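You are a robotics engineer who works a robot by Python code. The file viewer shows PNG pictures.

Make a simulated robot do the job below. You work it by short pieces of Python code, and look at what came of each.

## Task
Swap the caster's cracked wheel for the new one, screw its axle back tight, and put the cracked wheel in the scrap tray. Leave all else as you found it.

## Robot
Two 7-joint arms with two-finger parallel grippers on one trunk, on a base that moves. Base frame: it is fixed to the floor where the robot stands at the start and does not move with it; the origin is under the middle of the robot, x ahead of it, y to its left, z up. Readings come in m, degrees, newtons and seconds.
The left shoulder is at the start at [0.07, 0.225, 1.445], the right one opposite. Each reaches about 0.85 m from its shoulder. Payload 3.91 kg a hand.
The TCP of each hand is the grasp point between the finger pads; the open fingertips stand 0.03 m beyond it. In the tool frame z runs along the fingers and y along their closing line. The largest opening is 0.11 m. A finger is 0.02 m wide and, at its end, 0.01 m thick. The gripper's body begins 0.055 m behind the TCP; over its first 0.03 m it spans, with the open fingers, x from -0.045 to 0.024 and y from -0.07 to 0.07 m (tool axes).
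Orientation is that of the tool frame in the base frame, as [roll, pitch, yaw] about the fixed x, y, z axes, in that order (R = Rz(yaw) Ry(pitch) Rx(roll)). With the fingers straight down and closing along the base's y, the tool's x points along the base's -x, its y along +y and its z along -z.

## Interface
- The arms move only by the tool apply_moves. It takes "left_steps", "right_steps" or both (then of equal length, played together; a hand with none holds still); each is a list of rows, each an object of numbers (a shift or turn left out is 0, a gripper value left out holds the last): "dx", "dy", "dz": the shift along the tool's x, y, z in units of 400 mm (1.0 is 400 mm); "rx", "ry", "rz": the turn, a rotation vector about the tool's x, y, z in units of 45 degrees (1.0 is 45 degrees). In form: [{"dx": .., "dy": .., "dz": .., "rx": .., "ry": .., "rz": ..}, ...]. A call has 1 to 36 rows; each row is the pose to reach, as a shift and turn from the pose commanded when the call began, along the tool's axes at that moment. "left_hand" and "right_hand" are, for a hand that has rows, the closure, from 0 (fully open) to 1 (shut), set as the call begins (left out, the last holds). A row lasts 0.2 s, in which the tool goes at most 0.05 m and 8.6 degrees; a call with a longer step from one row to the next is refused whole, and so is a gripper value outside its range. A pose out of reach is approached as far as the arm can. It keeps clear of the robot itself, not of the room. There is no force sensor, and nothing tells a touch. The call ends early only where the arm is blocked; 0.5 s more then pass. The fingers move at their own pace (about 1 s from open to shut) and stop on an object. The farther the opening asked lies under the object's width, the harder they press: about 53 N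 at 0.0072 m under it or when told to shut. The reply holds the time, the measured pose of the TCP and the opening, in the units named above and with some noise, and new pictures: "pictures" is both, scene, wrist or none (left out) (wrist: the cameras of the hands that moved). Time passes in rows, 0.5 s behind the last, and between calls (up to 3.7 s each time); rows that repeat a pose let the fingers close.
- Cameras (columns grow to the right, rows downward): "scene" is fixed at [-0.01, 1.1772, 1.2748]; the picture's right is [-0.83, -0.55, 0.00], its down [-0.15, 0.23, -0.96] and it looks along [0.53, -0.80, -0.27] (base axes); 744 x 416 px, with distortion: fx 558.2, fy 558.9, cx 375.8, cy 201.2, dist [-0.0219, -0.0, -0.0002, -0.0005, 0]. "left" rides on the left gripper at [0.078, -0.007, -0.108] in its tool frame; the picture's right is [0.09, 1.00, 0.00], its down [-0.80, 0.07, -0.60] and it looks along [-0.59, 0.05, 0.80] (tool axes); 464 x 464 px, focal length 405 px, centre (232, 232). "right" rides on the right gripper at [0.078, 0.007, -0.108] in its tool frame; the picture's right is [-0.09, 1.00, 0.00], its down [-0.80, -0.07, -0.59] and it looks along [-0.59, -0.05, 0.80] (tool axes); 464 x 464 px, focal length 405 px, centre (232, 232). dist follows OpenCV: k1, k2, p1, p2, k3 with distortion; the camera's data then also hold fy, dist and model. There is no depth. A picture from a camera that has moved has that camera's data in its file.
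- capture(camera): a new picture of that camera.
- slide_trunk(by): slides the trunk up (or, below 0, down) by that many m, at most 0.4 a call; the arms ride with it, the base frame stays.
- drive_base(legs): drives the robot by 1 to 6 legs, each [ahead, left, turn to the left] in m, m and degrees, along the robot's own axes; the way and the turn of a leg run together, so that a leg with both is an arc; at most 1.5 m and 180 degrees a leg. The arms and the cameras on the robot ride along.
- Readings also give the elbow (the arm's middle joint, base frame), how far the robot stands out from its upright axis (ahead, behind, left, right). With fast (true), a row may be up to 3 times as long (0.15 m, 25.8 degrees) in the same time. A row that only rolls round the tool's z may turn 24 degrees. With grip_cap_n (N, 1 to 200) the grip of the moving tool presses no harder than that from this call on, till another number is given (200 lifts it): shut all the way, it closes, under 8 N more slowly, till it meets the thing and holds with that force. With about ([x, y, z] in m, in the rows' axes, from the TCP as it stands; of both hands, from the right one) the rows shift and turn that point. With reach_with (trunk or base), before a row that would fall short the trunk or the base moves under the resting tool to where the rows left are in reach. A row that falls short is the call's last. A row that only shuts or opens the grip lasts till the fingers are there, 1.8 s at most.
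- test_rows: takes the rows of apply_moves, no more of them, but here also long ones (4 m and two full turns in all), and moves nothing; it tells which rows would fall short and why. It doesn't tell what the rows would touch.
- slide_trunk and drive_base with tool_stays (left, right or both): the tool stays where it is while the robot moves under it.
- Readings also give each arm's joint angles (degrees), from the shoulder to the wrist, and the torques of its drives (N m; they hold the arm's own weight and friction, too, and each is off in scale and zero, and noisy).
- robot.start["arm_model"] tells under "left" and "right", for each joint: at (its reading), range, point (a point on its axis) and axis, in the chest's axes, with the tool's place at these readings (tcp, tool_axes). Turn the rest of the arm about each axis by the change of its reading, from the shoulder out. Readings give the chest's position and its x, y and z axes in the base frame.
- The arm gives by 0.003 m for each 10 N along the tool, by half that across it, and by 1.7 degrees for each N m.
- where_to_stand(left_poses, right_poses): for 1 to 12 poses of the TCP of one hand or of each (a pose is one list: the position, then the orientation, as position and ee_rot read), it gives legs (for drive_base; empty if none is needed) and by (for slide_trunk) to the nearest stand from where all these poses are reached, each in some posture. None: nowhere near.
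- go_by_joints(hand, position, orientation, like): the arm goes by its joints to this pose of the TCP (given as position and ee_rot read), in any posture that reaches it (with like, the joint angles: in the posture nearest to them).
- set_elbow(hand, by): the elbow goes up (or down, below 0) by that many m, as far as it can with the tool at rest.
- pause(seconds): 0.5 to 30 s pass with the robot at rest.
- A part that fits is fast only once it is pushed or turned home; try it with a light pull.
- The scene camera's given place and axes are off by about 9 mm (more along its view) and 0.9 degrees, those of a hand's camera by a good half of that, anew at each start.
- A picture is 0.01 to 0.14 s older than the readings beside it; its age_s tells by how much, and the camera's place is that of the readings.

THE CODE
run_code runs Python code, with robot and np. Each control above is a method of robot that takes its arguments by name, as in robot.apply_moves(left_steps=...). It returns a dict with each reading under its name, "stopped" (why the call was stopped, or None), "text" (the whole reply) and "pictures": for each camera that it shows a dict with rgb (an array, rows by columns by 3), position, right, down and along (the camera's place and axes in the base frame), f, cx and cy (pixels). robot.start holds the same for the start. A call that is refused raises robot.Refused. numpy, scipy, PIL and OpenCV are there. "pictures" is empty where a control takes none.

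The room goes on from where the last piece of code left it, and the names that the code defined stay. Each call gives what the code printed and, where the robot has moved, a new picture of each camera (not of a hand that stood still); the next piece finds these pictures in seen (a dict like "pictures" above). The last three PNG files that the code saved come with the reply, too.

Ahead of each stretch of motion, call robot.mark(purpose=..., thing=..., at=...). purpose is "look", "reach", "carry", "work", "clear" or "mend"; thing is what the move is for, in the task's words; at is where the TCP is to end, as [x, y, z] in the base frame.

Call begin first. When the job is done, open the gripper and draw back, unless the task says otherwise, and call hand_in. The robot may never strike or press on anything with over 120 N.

Request:
begin()

```text
The code runs in /workdir/runs/start0.
t: 0.0
left_position: [0.4566, 0.2568, 1.1209]
left_ee_rot: [-179.9, -0.1, -179.9]
left_grip_width: 0.1102
left_joint angles: [82.4, 55.4, -91.1, 103.6, -83.7, -6.0, 137.9]
left_joint torques: [12.47, 1.96, 7.21, 0.72, -0.22, -0.2, -0.23]
left_elbow: [0.2553, 0.4592, 1.419]
right_position: [0.4825, -0.0733, 1.0129]
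right_ee_rot: [-179.9, -0.1, -180.0]
right_grip_width: 0.1102
right_joint angles: [10.6, -3.6, -20.4, 90.0, 1.9, -101.0, 18.9]
right_joint torques: [10.13, -4.46, -0.1, 7.63, 0.01, 0.05, 0.02]
right_elbow: [0.1418, -0.1983, 1.1528]
trunk travel left (down, up): [-0.94, 0.0]
robot x, y, heading: [-0.0034, 0.0003, -0.1]
stands out: [0.53, 0.265, 0.53, 0.281]
chest position: [0.0052, 0.0025, 1.4453]
chest axes: [[1.0, 0.0, -0.0038], [0.0, 1.0, -0.0013], [0.0038, 0.0013, 1.0]]
at 0 s; pictures: scene, right, left
```

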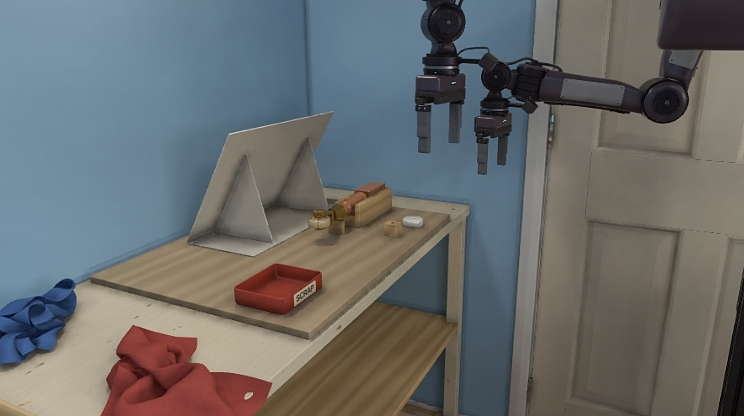

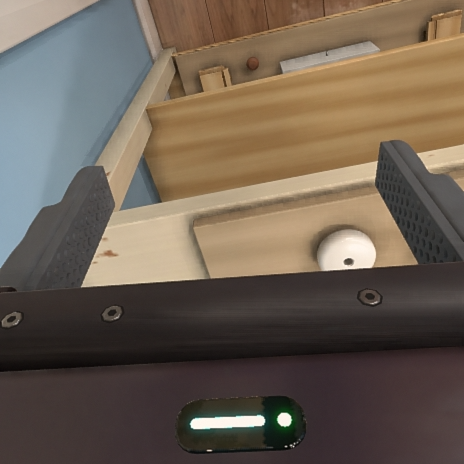

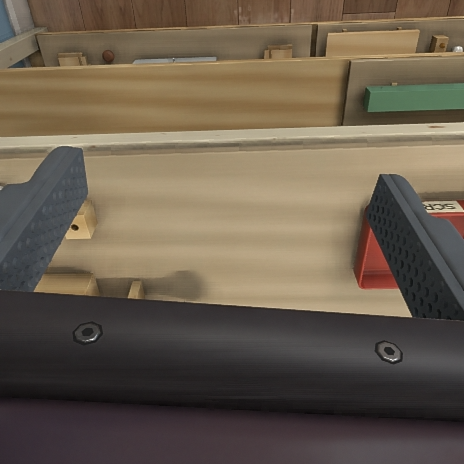

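```python
from PIL import Image
import cv2, json
S=robot.start
print(S.keys())
for k,v in S['pictures'].items():
    print(k,{a:b for a,b in v.items() if a!='rgb'})
print(S['arm_model'])
def crop(img,x0,y0,x1,y1,s,name):
    im=Image.fromarray(img[y0:y1,x0:x1]).resize(((x1-x0)*s,(y1-y0)*s),Image.BICUBIC); im.save(name); return im
ims=[robot.capture(camera='scene')['pictures']['scene']['rgb'].astype(float) for i in range(8)]
sc=np.mean(ims,0).astype(np.uint8)
crop(sc,290,165,450,260,7,'a.png')
crop(sc,170,90,490,350,3,'b.png')
```

```text
dict_keys(['stopped', 'text', 't', 'left_position', 'left_ee_rot', 'left_grip_width', 'left_joint angles', 'left_joint torques', 'left_elbow', 'right_position', 'right_ee_rot', 'right_grip_width', 'right_joint angles', 'right_joint torques', 'right_elbow', 'trunk travel left (down, up)', 'robot x, y, heading', 'stands out', 'chest position', 'chest axes', 'pictures', 'arm_model'])
scene {'position': array([-0.01  ,  1.1772,  1.2748]), 'right': array([-0.8342, -0.5515,  0.    ]), 'down': array([-0.1493,  0.2258, -0.9627]), 'along': array([ 0.5309, -0.803 , -0.2707]), 'f': 558.2, 'cx': 375.8, 'cy': 201.2, 'fy': 558.9, 'dist': array([-0.0219, -0.    , -0.0002, -0.0005,  0.    ]), 'model': 'radial', 'age_s': 0.117}
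right {'position': array([ 0.4046, -0.0667,  1.1224]), 'right': array([ 8.800e-02,  9.961e-01, -7.000e-04]), 'down': array([ 0.8014, -0.0703,  0.5941]), 'along': array([ 0.5917, -0.0529, -0.8044]), 'f': 405.2, 'cx': 232.0, 'cy': 232.0, 'age_s': 0.121}
left {'position': array([0.3786, 0.2513, 1.2287]), 'right': array([-0.0878,  0.9961, -0.    ]), 'down': array([0.8018, 0.0708, 0.5934]), 'along': array([ 0.5912,  0.0521, -0.8048]), 'f': 405.2, 'cx': 232.0, 'cy': 232.0, 'age_s': 0.108}
{'left': {'at': [82.41, 55.37, -91.13, 103.61, -83.73, -6.05, 137.95], 'range': [[-66.0, 170.0], [-23.0, 147.0], [-147.0, 147.0], [2.0, 144.0], [-84.0, 84.0], [-115.0, 115.0], [-172.0, 172.0]], 'point': [[0.0645, 0.1532, 0.0006], [0.0645, 0.2232, 0.0007], [0.1152, 0.2972, -0.0057], [0.2499, 0.4587, -0.0234], [0.4522, 0.2595, -0.0554], [0.4468, 0.2543, -0.13], [0.4471, 0.2544, -0.185]], 'axis': [[0.0, -1.0, -0.0013], [0.1284, -0.0013, 0.9917], [-0.5636, -0.8229, 0.0719], [-0.1444, 0.0124, -0.9894], [-0.7391, -0.6662, 0.0995], [-0.6698, 0.7426, -0.0033], [-0.0066, -0.0015, 1.0]], 'slides': [False, False, False, False, False, False, False], 'tcp': [0.448, 0.2546, -0.32], 'tool_axes': [[-1.0, 0.0, -0.0066], [0.0, 1.0, 0.0015], [0.0066, 0.0015, -1.0]]}, 'right': {'at': [10.58, -3.56, -20.43, 90.02, 1.88, -101.03, 18.88], 'range': [[-66.0, 170.0], [-23.0, 147.0], [-147.0, 147.0], [2.0, 144.0], [-84.0, 84.0], [-115.0, 115.0], [-172.0, 172.0]], 'point': [[0.0645, -0.1568, 0.0002], [0.0645, -0.2268, 0.0002], [0.0813, -0.2211, -0.0881], [0.1389, -0.2009, -0.29], [0.4039, -0.1004, -0.2532], [0.4734, -0.0766, -0.2384], [0.4738, -0.0765, -0.2934]], 'axis': [[0.0, -1.0, -0.0013], [-0.9823, 0.0002, -0.1874], [0.187, 0.0633, -0.9803], [0.3539, -0.9353, 0.0071], [0.1874, 0.0635, -0.9802], [0.3236, -0.9462, 0.0006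], [0.0065, 0.0016, -1.0]], 'slides': [False, False, False, False, False, False, False], 'tcp': [0.4746, -0.0763, -0.4284], 'tool_axes': [[-1.0, -0.0001, -0.0065], [-0.0001, 1.0, 0.0016], [0.0065, 0.0016, -1.0]]}}
at 0 s; pictures: a.png, b.png
```

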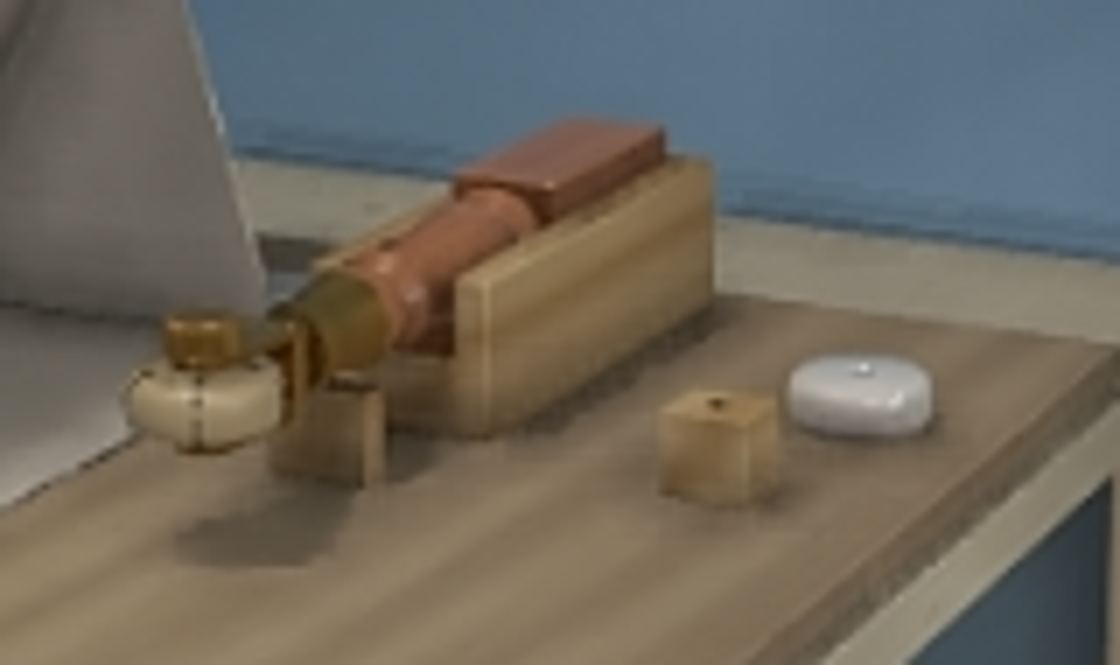

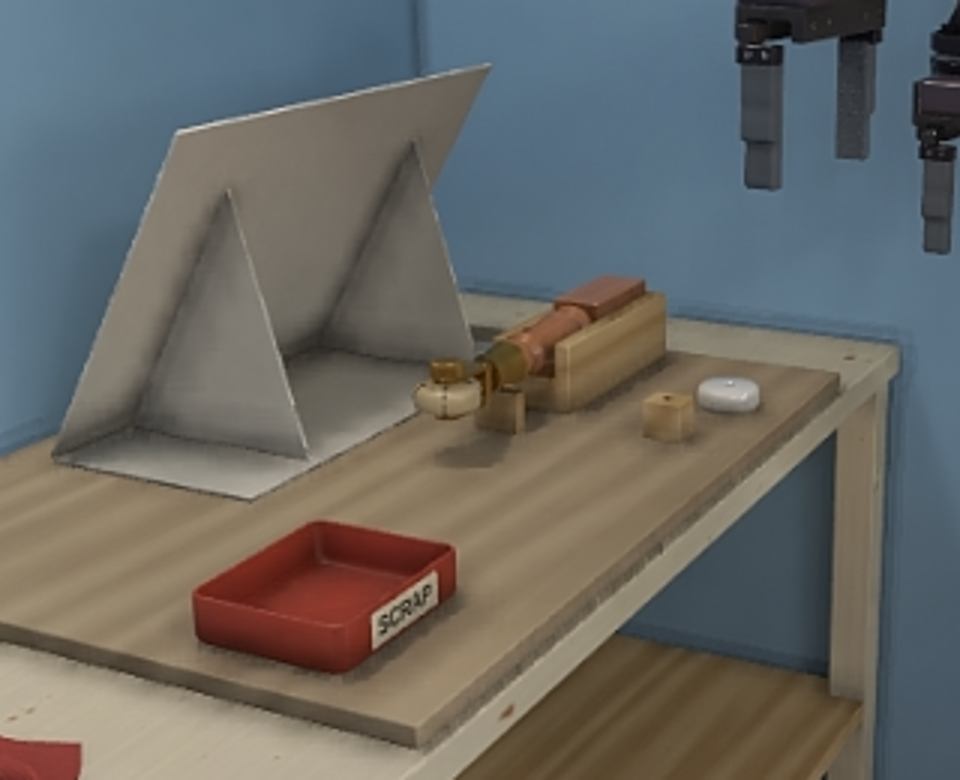

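```python
from scipy.spatial.transform import Rotation as Rot
np.set_printoptions(precision=4,suppress=True)
def ray(c,u,v):
    fy=c.get('fy',c['f'])
    if 'dist' in c:
        K=np.array([[c['f'],0,c['cx']],[0,fy,c['cy']],[0,0,1]])
        x,y=cv2.undistortPoints(np.array([[[u,v]]],float),K,np.array(c['dist']))[0,0]
    else: x,y=(u-c['cx'])/c['f'],(v-c['cy'])/fy
    d=x*np.array(c['right'])+y*np.array(c['down'])+np.array(c['along'])
    return np.array(c['position']),d/np.linalg.norm(d)
def proj(c,p):
    q=np.array(p)-c['position']; z=q@c['along']; x=q@c['right']/z; y=q@c['down']/z
    if 'dist' in c:
        r2=x*x+y*y; k=1+c['dist'][0]*r2; x*=k;y*=k
    return np.array([c['cx']+c['f']*x,c['cy']+c.get('fy',c['f'])*y])
def tri(obs):
    A=np.zeros((3,3));b=np.zeros(3);rs=[]
    for c,u,v in obs:
        o,d=ray(c,u,v);M=np.eye(3)-np.outer(d,d);A+=M;b+=M@o;rs.append((o,M))
    p=np.linalg.solve(A,b);return p,[round(float(np.linalg.norm(M@(p-o))),4) for o,M in rs]
def onz(c,u,v,z):
    o,d=ray(c,u,v);return o+d*(z-o[2])/d[2]
P0=S['pictures'];cs=P0['scene']
def avg(cam,n=6):
    L=[robot.capture(camera=cam)['pictures'][cam] for i in range(n)]
    c=dict(L[0]);c['rgb']=np.mean([l['rgb'].astype(float) for l in L],0).astype(np.uint8)
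    for k in ['position','right','down','along']: c[k]=np.mean([l[k] for l in L],0)
    return c
L0=avg('left');R0=avg('right')
print('wheel',tri([(cs,413.3-.5,217.9-.5),(R0,348,261)]))
print('block',tri([(cs,392.3-.5,222.6-.5),(L0,75,227)]))
crop(L0['rgb'],0,130,464,330,3,'a.png');crop(R0['rgb'],150,150,464,300,4,'b.png')
```

```text
wheel (array([0.6452, 0.0141, 0.8557]), [0.0035, 0.0035])
block (array([0.6536, 0.1026, 0.8677]), [0.0012, 0.0012])
at 0 s; pictures: a.png, b.png
```

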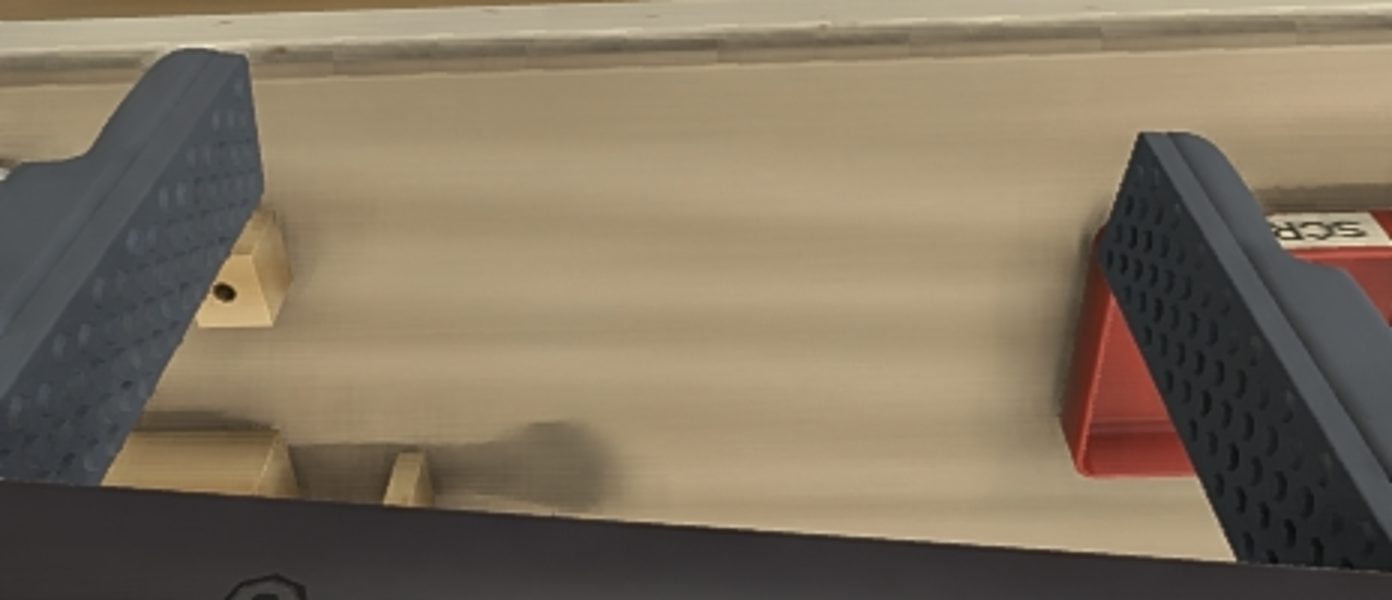

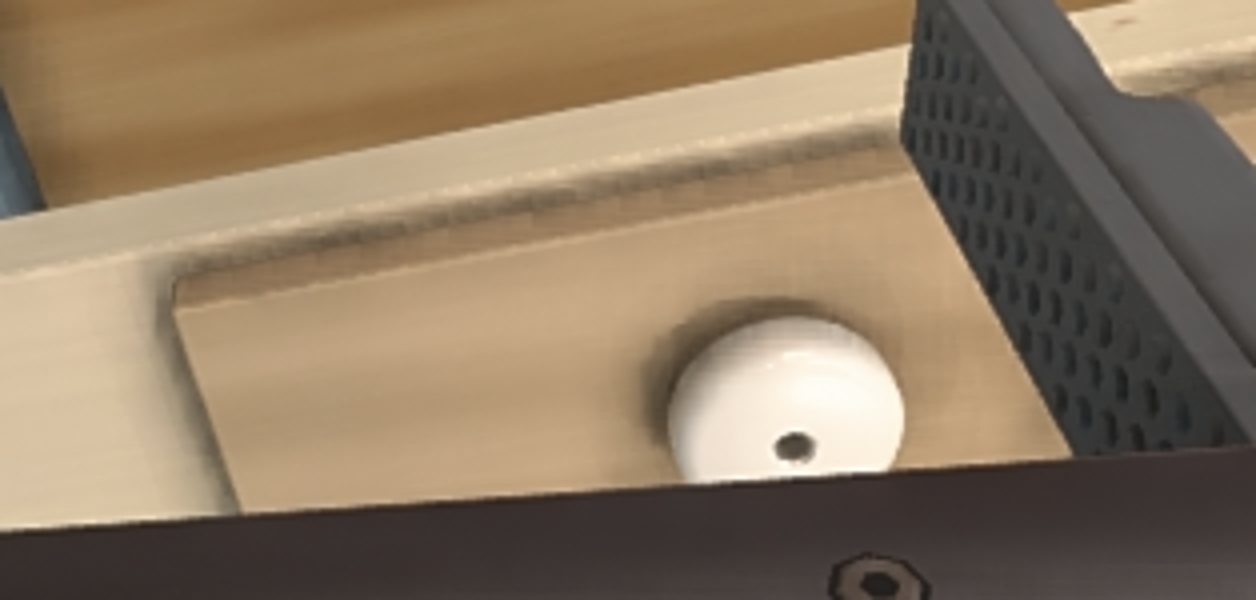

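```python
zb=0.838
def A(x,y): return (290+x/7-.5,165+y/7-.5)
def B(x,y): return (170+x/3-.5,90+y/3-.5)
print('shadow',onz(L0,185,284,zb),onz(cs,*A(255,530),zb))
print('support base',onz(L0,143,283,zb),onz(cs,*A(365,487),zb),onz(cs,*A(272,470),zb))
print('support top',tri([(cs,*A(368,393)),(L0,141,281)]))
print('cradle top corner',tri([(cs,*A(485,285)),(L0,92,274)]))
print('cradle base',onz(cs,*A(490,437),zb),onz(cs,*A(715,305),zb))
print('board corner',tri([(cs,*B(838,372)),(R0,150+174/4,150+312/4)]))
print('block base',onz(cs,*A(745,507),zb))
for z in (.88,.89,.9,.91,.92): print(z,'head',onz(cs,*A(203,320),z),'wheel',onz(cs,*A(203,400),z-.02))
print('tray',[onz(cs,*B(*p),zb+.035) for p in [(192,592),(318,520),(457,545),(342,628)]])
print('stand',[onz(cs,*B(*p),zb) for p in [(53,461),(250,498),(470,385)]])
for xx in (.8,.85,.9,.95):
    for p in [(177,131),(491,64)]:
        o,d=ray(cs,*B(*p));print(xx,o+d*(xx-o[0])/d[0])
```

```text
shadow [0.7562 0.2222 0.838 ] [0.7591 0.2233 0.838 ]
support base [0.7593 0.1669 0.838 ] [0.7549 0.1684 0.838 ] [0.7925 0.1718 0.838 ]
support top (array([0.74  , 0.1727, 0.8685]), [0.0102, 0.0102])
cradle top corner (array([0.718 , 0.1249, 0.8943]), [0.0172, 0.0172])
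cradle base [0.7504 0.1005 0.838 ] [ 0.7713 -0.0841  0.838 ]
board corner (array([ 0.6097, -0.1177,  0.839 ]), [0.0032, 0.0032])
block base [0.6358 0.1144 0.838 ]
0.88 head [0.8371 0.1527 0.88  ] wheel [0.8186 0.1764 0.86  ]
0.89 head [0.8156 0.1787 0.89  ] wheel [0.7986 0.2005 0.87  ]
0.9 head [0.7942 0.2046 0.9   ] wheel [0.7786 0.2246 0.88  ]
0.91 head [0.7727 0.2306 0.91  ] wheel [0.7586 0.2488 0.89  ]
0.92 head [0.7512 0.2565 0.92  ] wheel [0.7387 0.2729 0.9   ]
tray [array([0.6822, 0.5747, 0.873 ]), array([0.6982, 0.4536, 0.873 ]), array([0.5988, 0.4364, 0.873 ]), array([0.5783, 0.5621, 0.873 ])]
stand [array([1.011 , 0.4145, 0.838 ]), array([0.8296, 0.3866, 0.838 ]), array([0.8664, 0.0869, 0.838 ])]
0.8 [0.8    0.4564 1.1134]
0.8 [0.8    0.1334 1.1243]
0.85 [0.85   0.4119 1.1034]
0.85 [0.85  0.069 1.115]
0.9 [0.9    0.3674 1.0935]
0.9 [0.9    0.0045 1.1057]
0.95 [0.95   0.3229 1.0835]
0.95 [ 0.95   -0.0599  1.0964]
at 0 s; pictures: none, as the robot has not moved
```

```python
zt=zb-0.012
print('board edge',onz(cs,*B(418,728),zb),onz(cs,*B(838,372),zb),onz(L0,100,151,zb),onz(L0,440,145,zb))
print('table edge',onz(cs,*B(898,345),zt),onz(cs,*B(420,765),zt),onz(L0,100,134,zt),onz(L0,440,123,zt),onz(R0,150,205,zt),onz(R0,376,162,zt))
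AM=S['arm_model']
def fk(h,q,full=False):
    m=AM[h];R=np.eye(3);t=np.zeros(3);pts=[]
    for i in range(7):
        p=np.array(m['point'][i]);a=np.array(m['axis'][i]);a=a/np.linalg.norm(a)
        pts.append(R@p+t)
        Ri=Rot.from_rotvec(a*np.radians(q[i]-m['at'][i])).as_matrix()
        t=R@(p-Ri@p)+t;R=R@Ri
    P=R@np.array(m['tcp'])+t;RR=R@np.array(m['tool_axes']).T
    return (P,RR,np.array(pts)) if full else (P,RR)
print(fk('left',AM['left']['at']))
print(robot.where_to_stand(right_poses=[[0.78,0.22,0.925,180,0,180],[0.78,0.22,1.02,180,0,180]],left_poses=[[0.78,0.22,0.91,180,0,-90],[0.645,0.014,0.87,180,0,-90],[0.64,0.5,0.88,180,0,-90]]))
print(robot.where_to_stand(right_poses=[[0.78,0.22,0.925,180,0,180],[0.78,0.22,1.02,180,0,180]],left_poses=[[0.78,0.22,0.91,180,0,90],[0.645,0.014,0.87,180,0,90],[0.64,0.5,0.88,180,0,90]]))
```

```text
board edge [0.5142 0.5758 0.838 ] [ 0.6161 -0.125   0.838 ] [0.573  0.1301 0.838 ] [0.5353 0.4811 0.838 ]
table edge [ 0.6247 -0.2739  0.826 ] [0.5027 0.5885 0.826 ] [0.5594 0.1284 0.826 ] [0.5166 0.4786 0.826 ] [ 0.5874 -0.1544  0.826 ] [0.5629 0.0356 0.826 ]
(array([ 0.448 ,  0.2546, -0.32  ]), array([[-1.    ,  0.    ,  0.0066],
       [ 0.    ,  1.    ,  0.0015],
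       [-0.0066,  0.0015, -1.    ]]))
{'stopped': None, 'text': 'legs: [[0.3, 0.075, 0.0], [0.0, 0.0, 15.0]]\nby: -0.4', 'legs': [[0.3, 0.075, 0.0], [0.0, 0.0, 15.0]], 'by': -0.4, 'pictures': {}}
{'stopped': None, 'text': 'legs: [[0.3, 0.075, 0.0], [0.0, 0.0, 15.0]]\nby: -0.4', 'legs': [[0.3, 0.075, 0.0], [0.0, 0.0, 15.0]], 'by': -0.4, 'pictures': {}}
at 0 s; pictures: scene
```

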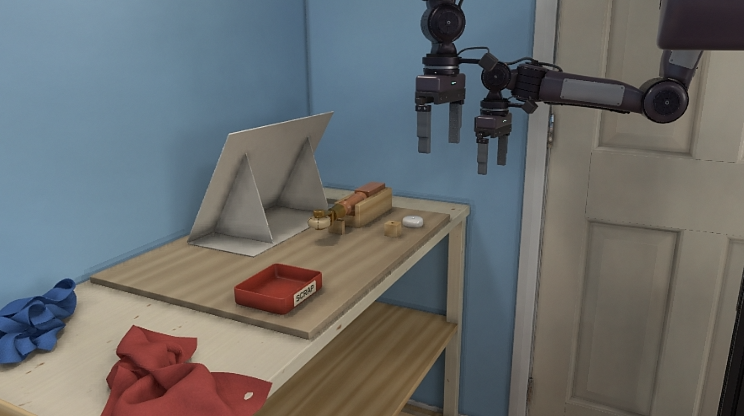

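```python
robot.mark(purpose="reach",thing="caster's axle",at=[0.73,0.12,1.013])
r=robot.drive_base(legs=[[0.246,0.116,7.5]])
print(r['text'])
```

```text
t: 2.9
left_position: [0.6589, 0.4458, 1.1207]
left_ee_rot: [-179.9, -0.2, -172.7]
left_grip_width: 0.1102
left_joint angles: [82.4, 55.3, -91.1, 103.6, -83.8, -6.0, 137.9]
left_joint torques: [13.17, 2.66, 7.53, 0.92, -0.3, -0.35, -0.2]
left_elbow: [0.432, 0.6234, 1.4217]
right_position: [0.7259, 0.1206, 1.0128]
right_ee_rot: [-179.9, -0.1, -172.7]
right_grip_width: 0.1102
right_joint angles: [10.6, -3.5, -20.5, 90.0, 1.9, -101.1, 18.9]
right_joint torques: [9.83, -4.07, -0.14, 7.75, -0.04, -0.06, 0.0]
right_elbow: [0.4063, -0.0463, 1.1551]
trunk travel left (down, up): [-0.94, 0.0]
robot x, y, heading: [0.2395, 0.1361, 7.5]
stands out: [0.531, 0.265, 0.531, 0.281]
chest position: [0.2426, 0.1356, 1.444]
chest axes: [[0.9919, 0.1268, -0.0046], [-0.1268, 0.9919, -0.0016], [0.0043, 0.0021, 1.0]]
at 3 s; pictures: scene, right, left
```

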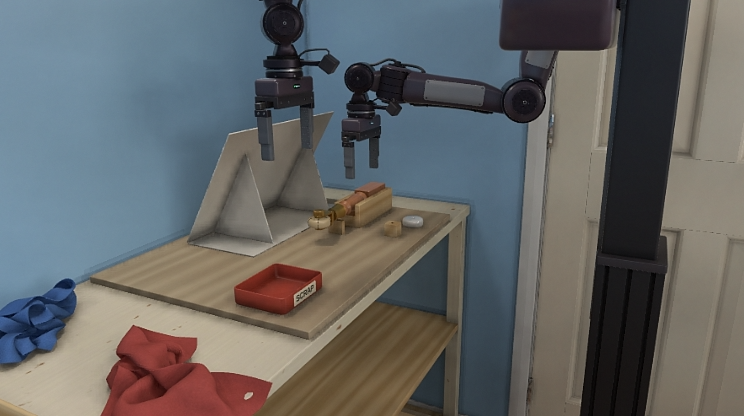

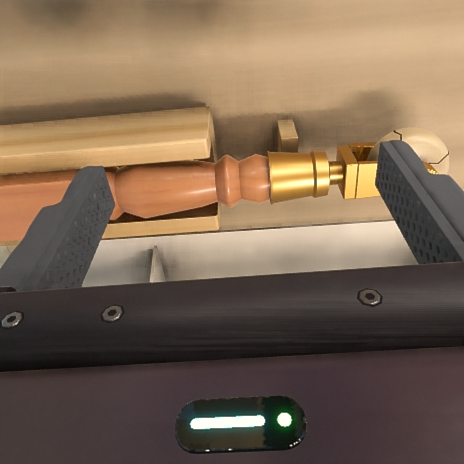

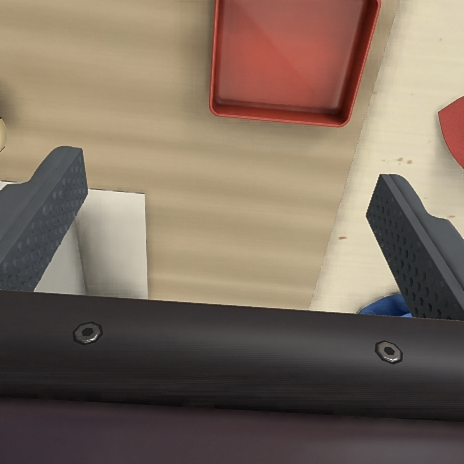

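```python
R1=avg('right');L1=avg('left')
crop(R1['rgb'],250,90,464,240,6,'a.png')
print('support top',tri([(L0,141,281),(R1,295,120)]), tri([(L0,134,281),(R1,278,121)]))
print('stand corner',tri([(cs,*B(250,498)),(L1,145,193)]))
print('tray',[onz(L1,*p,zb+.035) for p in [(210,112),(348,126)]],[onz(L0,*p,zb+.035) for p in [(360,288)]])
for z in (.88,.89,.9): print(z,onz(R1,411,155,z),onz(R1,430,170,z+.015))
def pose(r,h): return np.array(r[h+'_position']),Rot.from_euler('xyz',r[h+'_ee_rot'],degrees=True).as_matrix()
def state(n=6):
    L=[robot.capture(camera='scene') for i in range(n)]
    return L
print(robot.capture(camera='scene').keys())
```

```text
support top (array([0.7532, 0.1658, 0.8416]), [0.0008, 0.0008]) (array([0.7564, 0.1551, 0.8381]), [0.0002, 0.0002])
stand corner (array([0.831, 0.385, 0.837]), [0.0003, 0.0003])
tray [array([0.7114, 0.4381, 0.873 ]), array([0.6972, 0.5633, 0.873 ])] [array([0.7104, 0.4366, 0.873 ])]
0.88 [0.7596 0.2383 0.88  ] [0.7623 0.2458 0.895 ]
0.89 [0.755  0.2333 0.89  ] [0.7573 0.2402 0.905 ]
0.9 [0.7504 0.2284 0.9   ] [0.7523 0.2345 0.915 ]
dict_keys(['stopped', 'text', 'taken', 'pictures'])
at 3 s; pictures: a.png
```

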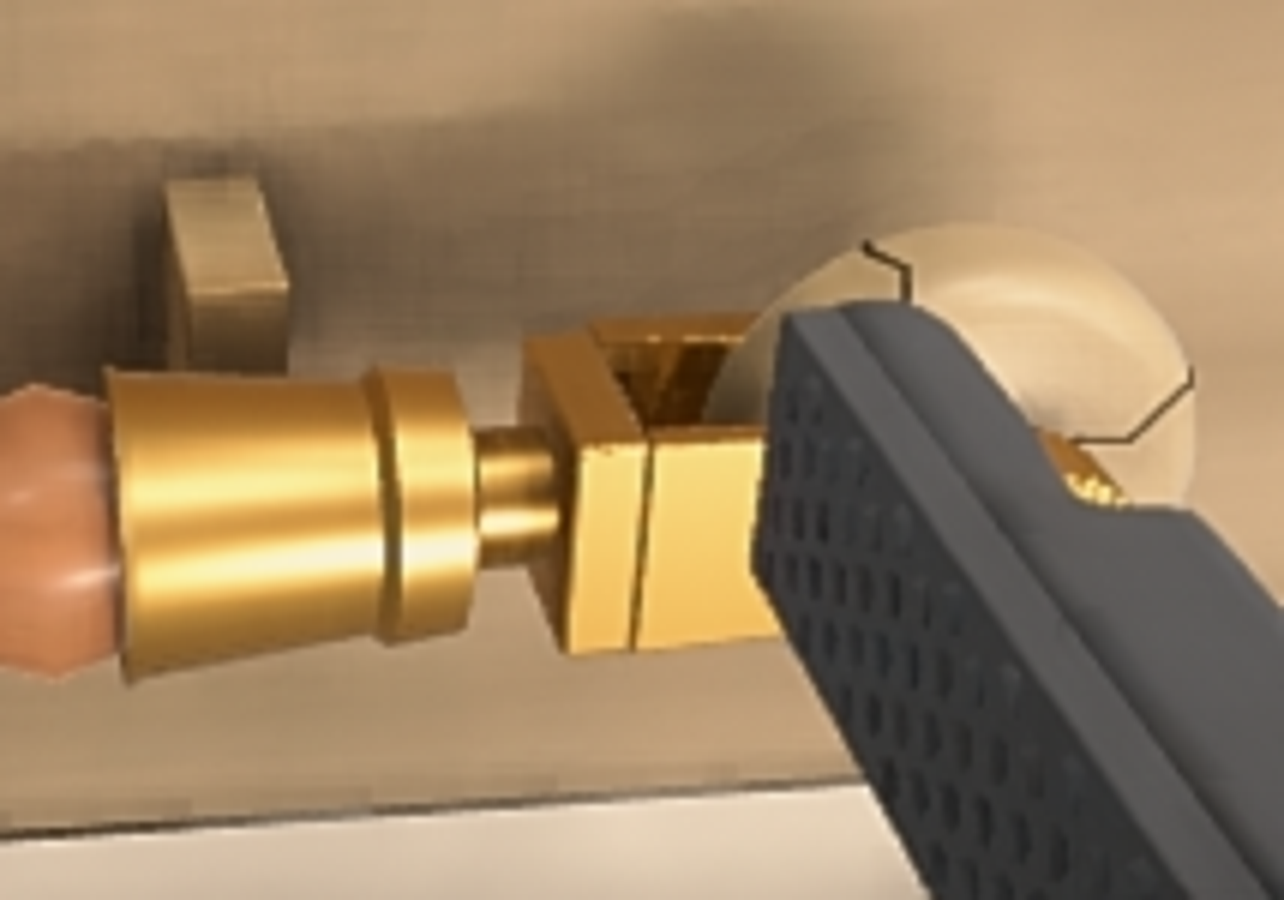

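```python
from scipy.spatial.transform import Slerp
TH=7.5
U=np.array([np.cos(np.radians(TH)),np.sin(np.radians(TH)),0]);V=np.array([-U[1],U[0],0]);Z=np.array([0,0,1.])
def ori(yaw,tilt=0):  # fingers down, tool x toward yaw; tilt>0 swings the fingers away from the camera side
    return (Rot.from_euler('z',yaw,degrees=True)*Rot.from_euler('x',180,degrees=True)*Rot.from_euler('y',-tilt,degrees=True)).as_matrix()
cmd={}
def sync(r,hs=('left','right')):
    for h in hs: cmd[h]=pose(r,h)
def row(h,p,R):
    p0,R0_=cmd[h];d=R0_.T@(np.array(p)-p0)/0.4;w=np.degrees(Rot.from_matrix(R0_.T@R).as_rotvec())/45
    return dict(dx=float(d[0]),dy=float(d[1]),dz=float(d[2]),rx=float(w[0]),ry=float(w[1]),rz=float(w[2]))
def ease(n,k=0.5):
    t=np.arange(1,n+1)/n; return (1-k)*t+k*(3*t**2-2*t**3)
def line(a,b,n,k=0.6):
    s=Slerp([0,1],Rot.from_matrix([a[1],b[1]]))
    return [(a[0]+(np.array(b[0])-a[0])*t,s(min(t,1)).as_matrix()) for t in ease(n,k)]
def show(r):
    print('t',r['t'],'stopped',r['stopped'])
    for h in ('left','right'):
        print(h,r[h+'_position'],r[h+'_ee_rot'],'w',r[h+'_grip_width'],'q',r[h+'_joint angles'],'tau',r[h+'_joint torques'],'err mm',np.round((np.array(r[h+'_position'])-cmd[h][0])*1000,1))
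def go(left=None,right=None,quiet=False,**kw):
    global last
    a={}
    for h,path in (('left',left),('right',right)):
        if path is not None: a[h+'_steps']=[row(h,*x) for x in path]
    r=robot.apply_moves(**a,**kw);last=r
    for h,path in (('left',left),('right',right)):
        if path is not None: cmd[h]=(np.array(path[-1][0]),path[-1][1])
    if not quiet or r['stopped']: show(r)
    if r['stopped']: print(r['text'])
    return r
robot.mark(purpose="reach",thing="caster's axle",at=[0.726,0.12,1.013])
r=robot.slide_trunk(by=-0.10,tool_stays='right');sync(r);show(r);last=r
print(ori(97.5,35))
C=np.array([0.765,0.24,0.0])
W=[(C+0.10*V+0.945*Z,ori(97.5,35)),(C+0.91*Z,ori(97.5)),(C+0.1*V+0.91*Z,ori(97.5)),(np.array([0.645,0.5,0.9]),ori(97.5)),(np.array([0.645,0.25,0.96]),ori(97.5)),(np.array([0.645,0.014,0.87]),ori(97.5)),(np.array([0.645,0.25,0.96]),ori(97.5)),(C+0.91*Z,ori(97.5))]
print(robot.test_rows(left_steps=[row('left',*w) for w in W])['text'])
print(robot.test_rows(right_steps=[row('right',*w) for w in [(C+1.0*Z,ori(187.5)),(C+.925*Z,ori(187.5)),(C+.925*Z,ori(80)),(C+.925*Z,ori(187.5)),(C+.925*Z,ori(330))]])['text'])
```

```text
t 3.7 stopped None
left [0.6567, 0.4451, 1.1171] [-179.9, -0.1, -172.7] w 0.1102 q [82.1, 55.4, -91.0, 103.6, -83.7, -6.1, 137.8] tau [12.0, 2.56, 7.08, 0.5, -0.14, -0.27, -0.26] err mm [0. 0. 0.]
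right [0.7246, 0.1197, 1.0119] [-179.9, 0.0, -172.7] w 0.1102 q [10.6, -3.6, -20.3, 90.4, 1.3, -101.5, 19.3] tau [9.96, -4.26, -0.25, 7.43, -0.03, 0.1, 0.03] err mm [0. 0. 0.]
[[-0.1069  0.9914  0.0749]
 [ 0.8121  0.1305 -0.5687]
 [-0.5736  0.     -0.8192]]
left hand would fall short: row 6, 7 (row 6: the arm would meet the other arm; short by 0.168 m and 0.0 degrees; another posture of the arm reaches the last pose; with reach_with the robot looks for a place from which the rows are in reach)
right hand would fall short: row 1, 2, 3, 4, 5 (row 1: the arm would meet the robot's body; short by 0.073 m and 0.0 degrees; another posture of the arm reaches the last pose; with reach_with the robot looks for a place from which the rows are in reach)
at 4 s; pictures: scene, left
```

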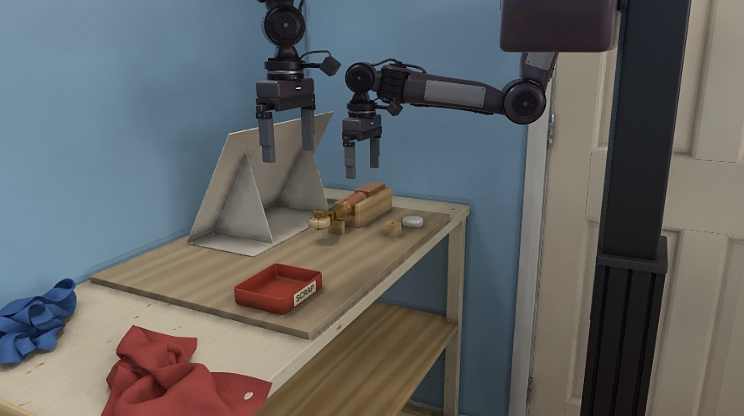

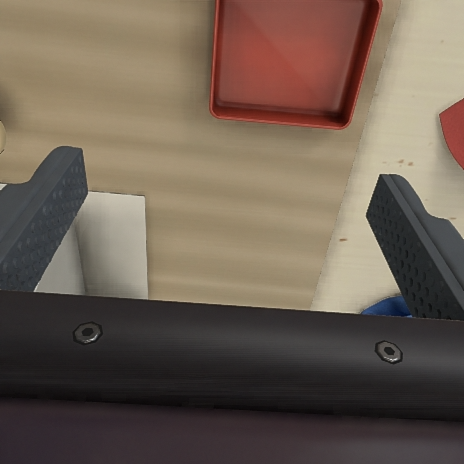

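```python
print(r['text'])
from scipy.optimize import least_squares
def chest(r): return np.array(r['chest position']),np.array(r['chest axes']).T
print(chest(r))
for h in ('left','right'):
    cp,cR=chest(r);P,RR=fk(h,r[h+'_joint angles']);print(cp+cR@P,r[h+'_position'], cp+cR.T@P)
```

```text
t: 3.7
left_position: [0.6567, 0.4451, 1.1171]
left_ee_rot: [-179.9, -0.1, -172.7]
left_grip_width: 0.1102
left_joint angles: [82.1, 55.4, -91.0, 103.6, -83.7, -6.1, 137.8]
left_joint torques: [12.0, 2.56, 7.08, 0.5, -0.14, -0.27, -0.26]
left_elbow: [0.4332, 0.6227, 1.4175]
right_position: [0.7246, 0.1197, 1.0119]
right_ee_rot: [-179.9, 0.0, -172.7]
right_grip_width: 0.1102
right_joint angles: [10.6, -3.6, -20.3, 90.4, 1.3, -101.5, 19.3]
right_joint torques: [9.96, -4.26, -0.25, 7.43, -0.03, 0.1, 0.03]
right_elbow: [0.4056, -0.0473, 1.1525]
right hand out of reach, approached as far as the arm can: row 1
trunk travel left (down, up): [-0.936, 0.004]
robot x, y, heading: [0.2394, 0.1361, 7.5]
stands out: [0.53, 0.265, 0.531, 0.282]
chest position: [0.243, 0.1351, 1.4413]
chest axes: [[0.9919, 0.1268, -0.0037], [-0.1268, 0.9919, -0.0012], [0.0035, 0.0017, 1.0]]
(array([0.243 , 0.1351, 1.4413]), array([[ 0.9919, -0.1268,  0.0035],
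       [ 0.1268,  0.9919,  0.0017],
       [-0.0037, -0.0012,  1.    ]]))
[0.6531 0.4437 1.1179] [0.6567, 0.4451, 1.1171] [0.7199 0.3313 1.1219]
[0.7216 0.1186 1.0139] [0.7246, 0.1197, 1.0119] [ 0.7053 -0.0004  1.017 ]
at 4 s; pictures: none, as the robot has not moved
```

```python
def ik(h,p,R,q0,r=None,dz=0,fix=None):
    cp,cR=chest(r or last);cp=cp+dz*Z;lo,hi=np.array(AM[h]['range']).T
    def f(q):
        P,RR=fk(h,q);e=[*((cp+cR@P-p)*1000),*(np.degrees(Rot.from_matrix((cR@RR).T@R).as_rotvec())*3)]
        e+=list((q-np.array(q0))*1e-3)
        if fix: e.append(q[fix[0]]-fix[1])
        return e
    s=least_squares(f,np.clip(q0,lo+.1,hi-.1),bounds=(lo,hi));pts=fk(h,s.x,True)[2]
    return np.round(s.x,0),round(float(np.linalg.norm(s.fun[:6])),1),np.round(cp+cR@pts[3],3)
for dz in (0,-0.1):
  print('dz',dz)
  for q2 in (0,10,20,30,45,60):
    print('R',ik('right',C+.925*Z,ori(187.5),[40,q2,-50,70,0,-70,20],dz=dz,fix=(1,q2)))
  for w in (W[0],W[1],W[3],W[5]):
    for q2 in (10,30,50): print('L',w[0],ik('left',*w,[50,q2,-60,80,-50,-40,50],dz=dz,fix=(1,q2)))
```

```text
dz 0
R (array([ 44., -10., -39.,  32., -49., -64.,  82.]), 3.9, array([0.541, 0.011, 1.242]))
R (array([ 45.,  -9., -43.,  33., -53., -60.,  88.]), 7.5, array([0.545, 0.006, 1.244]))
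R (array([ 47.,  -7., -48.,  34., -57., -55.,  94.]), 11.6, array([ 0.551, -0.001,  1.248]))
R (array([ 49.,  -5., -57.,  36., -61., -47., 103.]), 16.4, array([ 0.56 , -0.009,  1.255]))
R (array([ 53.,  -2., -69.,  40., -62., -37., 113.]), 22.8, array([ 0.572, -0.022,  1.265]))
R (array([ 54.,   0., -75.,  44., -62., -32., 118.]), 27.8, array([ 0.577, -0.033,  1.269]))
L [0.7519 0.3391 0.945 ] (array([ 33.,  10.,   1.,  42., -80., -46., -22.]), 0.0, array([0.447, 0.439, 1.204]))
L [0.7519 0.3391 0.945 ] (array([ 49.,  30., -67.,  53., -62.,   8.,   9.]), 0.0, array([0.47 , 0.524, 1.273]))
L [0.7519 0.3391 0.945 ] (array([ 63.,  35., -98.,  63., -41.,  22.,  29.]), 5.3, array([0.484, 0.549, 1.322]))
L [0.765 0.24  0.91 ] (array([ 52.,   2., -67.,  36., -65., -36.,  18.]), 4.1, array([0.52 , 0.388, 1.264]))
L [0.765 0.24  0.91 ] (array([ 55.,   6., -77.,  43., -64., -28.,  26.]), 11.7, array([0.523, 0.408, 1.272]))
L [0.765 0.24  0.91 ] (array([ 55.,   9., -80.,  49., -62., -26.,  29.]), 18.3, array([0.521, 0.424, 1.274]))
L [0.645 0.5   0.9  ] (array([  7.,  10.,  14.,  75., -55., -80., -50.]), 0.0, array([0.324, 0.428, 1.151]))
L [0.645 0.5   0.9  ] (array([ 15.,  30., -14.,  70., -73., -56., -12.]), 0.0, array([0.348, 0.52 , 1.194]))
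L [0.645 0.5   0.9  ] (array([ 53.,  49., -88.,  75., -58., -16.,  21.]), 0.4, array([0.42 , 0.598, 1.314]))
L [0.645 0.014 0.87 ] (array([ 27., -17., -55.,  43., -31., -66.,  -4.]), 10.7, array([0.428, 0.277, 1.196]))
L [0.645 0.014 0.87 ] (array([ 27., -15., -58.,  46., -34., -64.,   1.]), 17.0, array([0.429, 0.289, 1.192]))
L [0.645 0.014 0.87 ] (array([ 28., -13., -61.,  48., -37., -62.,   6.]), 23.3, array([0.431, 0.3  , 1.19 ]))
dz -0.1
R (array([ 28., -15., -25.,  65.,  -5., -96.,  34.]), 3.0, array([0.476, 0.021, 1.096]))
R (array([ 28., -14., -26.,  65.,  -5., -95.,  34.]), 5.1, array([0.475, 0.018, 1.094]))
R (array([ 27., -14., -27.,  66.,  -5., -95.,  34.]), 7.2, array([0.474, 0.016, 1.093]))
R (array([ 27., -13., -27.,  67.,  -4., -95.,  34.]), 9.3, array([0.473, 0.014, 1.091]))
R (array([ 27., -12., -28.,  68.,  -4., -95.,  35.]), 12.7, array([0.471, 0.01 , 1.089]))
R (array([ 26., -12., -29.,  69.,  -5., -94.,  36.]), 16.2, array([0.47 , 0.006, 1.087]))
L [0.7519 0.3391 0.945 ] (array([ 40.,  28., -31.,  65., -84., -16.,  11.]), 4.9, array([0.447, 0.518, 1.145]))
L [0.7519 0.3391 0.945 ] (array([ 42.,  30., -36.,  66., -83., -12.,  12.]), 0.0, array([0.449, 0.527, 1.155]))
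L [0.7519 0.3391 0.945 ] (array([ 72.,  43., -95.,  78., -50.,  20.,  36.]), 2.2, array([0.473, 0.582, 1.269]))
L [0.765 0.24  0.91 ] (array([ 69.,   8., -88.,  55., -77., -16.,  45.]), 0.7, array([0.554, 0.424, 1.237]))
L [0.765 0.24  0.91 ] (array([ 69.,  11., -88.,  60., -76., -16.,  46.]), 7.7, array([0.55 , 0.44 , 1.236]))
L [0.765 0.24  0.91 ] (array([ 69.,  14., -88.,  64., -74., -17.,  47.]), 14.2, array([0.546, 0.453, 1.236]))
L [0.645 0.5   0.9  ] (array([ 25.,  47., -31.,  87., -84., -39.,  15.]), 15.6, array([0.357, 0.588, 1.155]))
L [0.645 0.5   0.9  ] (array([ 34.,  50., -44.,  86., -84., -32.,  20.]), 5.4, array([0.375, 0.6  , 1.181]))
L [0.645 0.5   0.9  ] (array([ 37.,  51., -48.,  87., -84., -30.,  22.]), 0.3, array([0.379, 0.604, 1.19 ]))
L [0.645 0.014 0.87 ] (array([ 50., -15., -77.,  51., -76., -43.,  55.]), 11.0, array([0.51 , 0.295, 1.163]))
L [0.645 0.014 0.87 ] (array([ 51., -13., -79.,  55., -74., -41.,  57.]), 17.7, array([0.513, 0.309, 1.162]))
L [0.645 0.014 0.87 ] (array([ 51., -10., -80.,  59., -73., -40.,  57.]), 24.0, array([0.514, 0.322, 1.159]))
at 4 s; pictures: none, as the robot has not moved
```

```python
def P6(p,R): return [*map(float,p),*map(float,Rot.from_matrix(R).as_euler('xyz',degrees=True))]
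NW=np.array([0.645,0.014,0]);BL=np.array([0.652,0.103,0]);TR=np.array([0.645,0.5,0])
tests={'axle':(C+.925*Z,ori(187.5)),'axle up':(C+1.0*Z,ori(187.5)),'axle90':(C+.925*Z,ori(90)),'axle280':(C+.925*Z,ori(280)),'wheel':(C+.9*Z,ori(97.5)),'wheel-':(C+.9*Z,ori(277.5)),'new':(NW+.87*Z,ori(97.5)),'new187':(NW+.87*Z,ori(187.5)),'block':(BL+.9*Z,ori(187.5)),'tray':(TR+.9*Z,ori(187.5))}
for k,w in tests.items():
    a=robot.where_to_stand(left_poses=[P6(*w)]);b=robot.where_to_stand(right_poses=[P6(*w)])
    print(k,'| L',a.get('legs'),a.get('by'),'| R',b.get('legs'),b.get('by'))
print(robot.where_to_stand(left_poses=[P6(*tests[k]) for k in ('wheel','new','tray')],right_poses=[P6(*tests[k]) for k in ('axle','axle up')])['text'])
```

```text
axle | L [] -0.2 | R [[0.0, 0.0, 15.0]] -0.1
axle up | L [] -0.1 | R [[0.0, 0.075, 0.0]] -0.2
axle90 | L [] -0.2 | R [[0.0, 0.0, 15.0]] -0.1
axle280 | L [] -0.2 | R [[0.0, 0.0, 15.0]] -0.1
wheel | L [] -0.2 | R [[0.0, 0.075, 0.0]] -0.2
wheel- | L [] -0.2 | R [[0.0, 0.075, 0.0]] -0.2
new | L [] -0.4 | R [] 0.0
new187 | L [[0.0, -0.075, 0.0], [0.0, 0.0, -15.0]] -0.1 | R [] 0.0
block | L [[0.0, 0.0, -15.0]] 0.0 | R [] 0.0
tray | L [] 0.0 | R [[0.0, 0.3, 0.0]] -0.1
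legs: []
by: -0.4
at 4 s; pictures: scene
```

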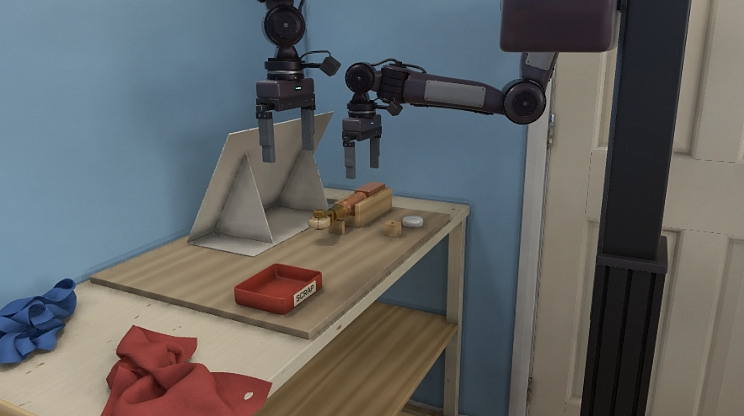

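```python
cp,cR=chest(last)
for uv in [(500,20),(502,51),(560,52),(600,52),(615,48),(615,10)]:
    o,d=ray(cs,*uv);o=cR.T@(o-cp);d=cR.T@d
    print(uv,o+d*(0.15-o[1])/d[1])
sc=avg('scene');crop(sc['rgb'],330,0,744,200,3,'a.png')
```

```text
(500, 20) [ 0.1131  0.15   -0.1285]
(502, 51) [ 0.1074  0.15   -0.1759]
(560, 52) [ 0.0176  0.15   -0.177 ]
(600, 52) [-0.0401  0.15   -0.1767]
(615, 48) [-0.0604  0.15   -0.1708]
(615, 10) [-0.0552  0.15   -0.1175]
at 4 s; pictures: a.png
```

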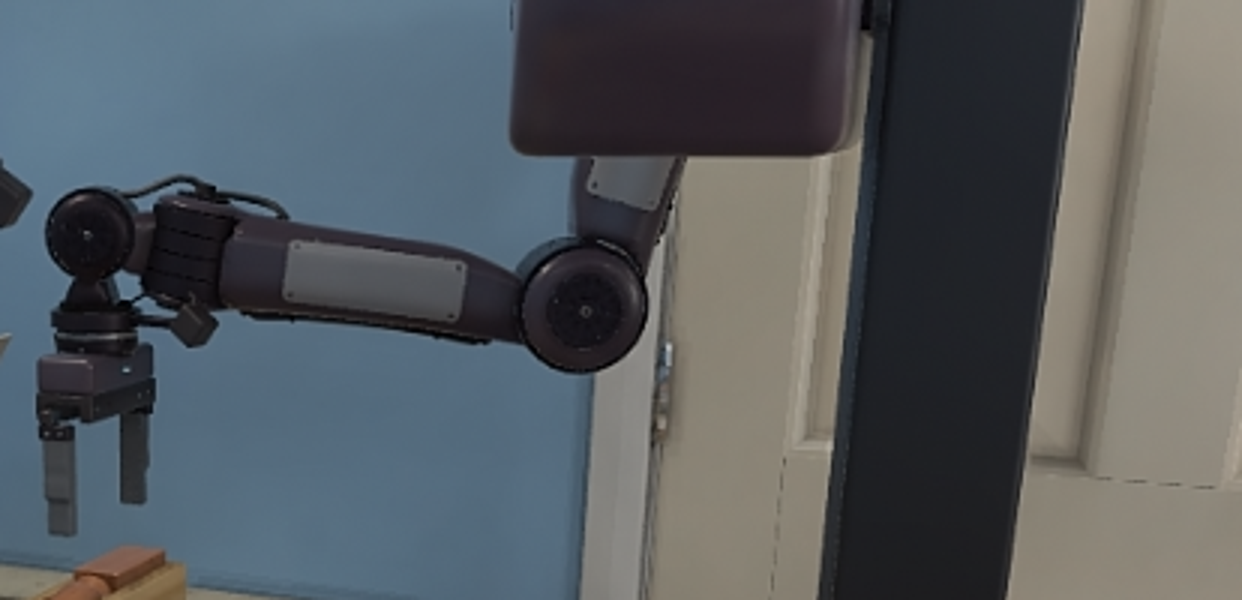

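```python
def clear(h,q):
    pts=fk(h,q,True)[2];t=np.linspace(0.25,1,16)[:,None];P=pts[1]+(pts[3]-pts[1])*t
    lo=np.array([-.06,-.15,-.177]);hi=np.array([.112,.15,.1])
    return round(float(np.min(np.linalg.norm(np.maximum(0,np.maximum(lo-P,P-hi)),axis=1))),3)
print('now',clear('right',last['right_joint angles']))
for dz in (-0.1,-0.2,-0.3):
  print('dz',dz)
  for h,k in (('right','axle'),('right','axle up'),('left','wheel'),('left','new')):
    q0=[30,-10,-25,65,-5,-90,0]
    for q3 in (-30,-50,-70,-90,-105):
        q,e,el=ik(h,*tests[k],q0,dz=dz,fix=(2,q3));q0=q
        if e<1: print(' ',h,k,q,el,clear(h,q))
```

```text
now 0.061
dz -0.1
  right axle [ 29. -16. -30.  62.  23. -96.  11.] [0.478 0.029 1.101] 0.041
  right axle up [  32.  -15.  -30.   72.   15. -107.   18.] [0.49  0.025 1.107] 0.046
  right axle up [  45.  -15.  -49.   55.   76. -115.  -29.] [0.534 0.035 1.147] 0.052
  left wheel [  28.  -12.  -29.   62.   57.  -94. -116.] [0.44  0.312 1.093] 0.046
  left new [ 36. -21. -50.  46. -71. -74.  32.] [0.464 0.267 1.126] 0.033
  left new [ 48. -20. -70.  42. -77. -50.  50.] [0.502 0.27  1.164] 0.04
  left new [ 58. -21. -90.  44. -75. -28.  61.] [0.525 0.268 1.199] 0.042
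  left new [  66.  -23. -105.   47.  -71.  -12.   71.] [0.537 0.262 1.228] 0.042
dz -0.2
  right axle [  33.  -15.  -30.   74.   15. -110.   19.] [0.496 0.026 1.011] 0.047
  left wheel [  29.   -5.  -30.   81.   29. -111.  -88.] [0.443 0.347 0.991] 0.061
  left new [  19.  -20.  -50.   78.    8. -105.  -44.] [0.394 0.26  0.984] 0.013
  left new [  34.  -23.  -70.   63.   78. -115.  -97.] [0.45  0.252 1.021] 0.025
dz -0.3
at 4 s; pictures: none, as the robot has not moved
```

```python
rng=np.random.default_rng(0)
def fam(h,p,R,dz=0,n=24):
    out=[]
    lo,hi=np.array(AM[h]['range']).T
    for i in range(n):
        q0=np.array([rng.uniform(10,120),rng.uniform(-10,30),rng.uniform(-130,0),rng.uniform(40,90),rng.uniform(-80,30),rng.uniform(-100,20),rng.uniform(-60,100)])
        q,e,el=ik(h,p,R,q0,dz=dz)
        if e<0.5: out.append((q,el,clear(h,q),min((q-lo).min(),(hi-q).min())))
    return sorted(out,key=lambda x:x[0][2])
import time;t0=time.time()
for dz in (-0.15,-0.25,-0.35):
  print('dz',dz)
  for h,k in (('right','axle'),('left','wheel'),('left','new')):
    F=fam(h,*tests[k],dz=dz,n=14)
    for f in F[::max(1,len(F)//4)]: print(' ',h,k,*f)
print(time.time()-t0)
```

```text
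dz -0.15
  right axle [  86.   -5. -107.   53.  -74.    7.  150.] [0.623 0.003 1.265] 0.071 10.0
  right axle [ 76.  -5. -86.  47. -84. -13. 140.] [ 0.617 -0.002  1.221] 0.07 0.0
  right axle [ 76.  -5. -86.  47. -84. -13. 140.] [ 0.617 -0.002  1.221] 0.07 0.0
  right axle [  32.  -15.  -34.   68.   29. -104.    7.] [0.491 0.025 1.057] 0.046 8.0
  right axle [  30.  -16.  -23.   70.   -7. -103.   35.] [0.48  0.029 1.052] 0.044 7.0
  right axle [  30.  -17.  -20.   69.  -16. -103.   42.] [0.48  0.032 1.054] 0.042 6.0
  left wheel [  94.    5. -124.   69.  -59.   15.   67.] [0.576 0.412 1.299] 0.08 23.0
  left wheel [ 74.  10. -88.  60. -81. -13.  49.] [0.56  0.433 1.209] 0.085 3.0
  left wheel [ 71.  10. -82.  59. -84. -19.  47.] [0.556 0.432 1.196] 0.085 0.0
  left wheel [  24.  -12.  -12.   76.  -25. -103.  -50.] [0.423 0.317 1.032] 0.045 11.0
  left wheel [  34.  -19.    9.   60.  -82. -111.   -5.] [0.465 0.291 1.068] 0.042 2.0
  left new [  75.  -21. -105.   56.  -74.   -7.   79.] [0.554 0.273 1.214] 0.046 2.0
  left new [ 63. -19. -87.  52. -83. -27.  69.] [0.539 0.278 1.167] 0.046 1.0
  left new [ 17. -20. -50.  72.   7. -98. -44.] [0.386 0.263 1.03 ] 0.01 3.0
  left new [ 18. -22. -40.  69. -34. -98. -12.] [0.392 0.254 1.036] 0.009 1.0
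  left new [ 19. -23. -37.  67. -44. -98.  -3.] [0.397 0.25  1.04 ] 0.01 0.0
dz -0.25
  right axle [  98.   -3. -105.   60.  -80.   15.  153.] [ 0.625 -0.009  1.229] 0.073 4.0
  right axle [  95.   -3. -100.   58.  -84.   10.  151.] [ 0.627 -0.01   1.215] 0.073 0.0
  right axle [  95.   -3. -100.   58.  -84.   10.  151.] [ 0.627 -0.01   1.215] 0.073 0.0
  right axle [  95.   -3. -100.   58.  -84.   10.  151.] [ 0.627 -0.01   1.215] 0.073 0.0
  right axle [  95.   -3. -100.   58.  -84.   10.  151.] [ 0.627 -0.01   1.215] 0.073 0.0
  left wheel [ 114.    3. -135.   81.  -50.   30.   79.] [0.556 0.402 1.301] 0.077 12.0
  left wheel [ 91.  12. -97.  71. -84.   3.  59.] [0.568 0.446 1.194] 0.088 0.0
  left wheel [ 91.  12. -97.  71. -84.   3.  59.] [0.568 0.446 1.194] 0.088 0.0
  left wheel [ 91.  12. -97.  71. -84.   3.  59.] [0.568 0.446 1.194] 0.088 0.0
  left wheel [ 91.  12. -97.  71. -84.   3.  59.] [0.568 0.446 1.194] 0.088 0.0
  left wheel [ 91.  12. -97.  71. -84.   3.  59.] [0.568 0.446 1.194] 0.088 0.0
  left new [  98.  -21. -111.   71.  -70.   14.   94.] [0.565 0.277 1.222] 0.047 2.0
  left new [ 85. -18. -96.  66. -84.  -2.  85.] [0.568 0.287 1.166] 0.05 0.0
  left new [  22.  -21.  -51.   82.   13. -113.  -48.] [0.409 0.257 0.942] 0.016 2.0
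  left new [  20.  -23.  -46.   83.   -2. -112.  -38.] [0.398 0.248 0.941] 0.01 0.0
  left new [  20.  -23.  -46.   83.   -2. -112.  -38.] [0.398 0.248 0.941] 0.01 0.0
dz -0.35
  right axle [ 134.  -13. -144.   76.  -31.   55. -172.] [0.543 0.024 1.282] 0.056 0.0
  right axle [ 112.   -4. -108.   61.  -84.   29.  153.] [ 0.606 -0.004  1.197] 0.07 0.0
  right axle [ 112.   -4. -108.   61.  -84.   29.  153.] [ 0.606 -0.004  1.197] 0.07 0.0
  right axle [ 112.   -4. -108.   61.  -84.   29.  153.] [ 0.606 -0.004  1.197] 0.07 0.0
  left wheel [ 110.   11. -108.   75.  -82.   22.   63.] [0.554 0.437 1.188] 0.086 2.0
  left wheel [ 109.   11. -106.   75.  -83.   21.   62.] [0.555 0.439 1.184] 0.086 1.0
  left wheel [ 108.   11. -105.   74.  -84.   21.   62.] [0.556 0.439 1.181] 0.086 0.0
  left wheel [ 108.   11. -105.   74.  -84.   21.   62.] [0.556 0.439 1.181] 0.086 0.0
  left wheel [ 108.   11. -105.   74.  -84.   21.   62.] [0.556 0.439 1.181] 0.086 0.0
  left wheel [ 108.   11. -105.   74.  -84.   21.   62.] [0.556 0.439 1.181] 0.086 0.0
  left new [ 110.  -18. -102.   75.  -77.   23.   94.] [0.555 0.286 1.181] 0.049 5.0
  left new [104. -18. -96.  72. -84.  16.  90.] [0.563 0.289 1.156] 0.05 0.0
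  left new [104. -18. -96.  72. -84.  16.  90.] [0.563 0.289 1.156] 0.05 0.0
  left new [104. -18. -96.  72. -84.  16.  90.] [0.563 0.289 1.156] 0.05 0.0
  left new [104. -18. -96.  72. -84.  16.  90.] [0.563 0.289 1.156] 0.05 0.0
15.55818247795105
at 4 s; pictures: none, as the robot has not moved
```

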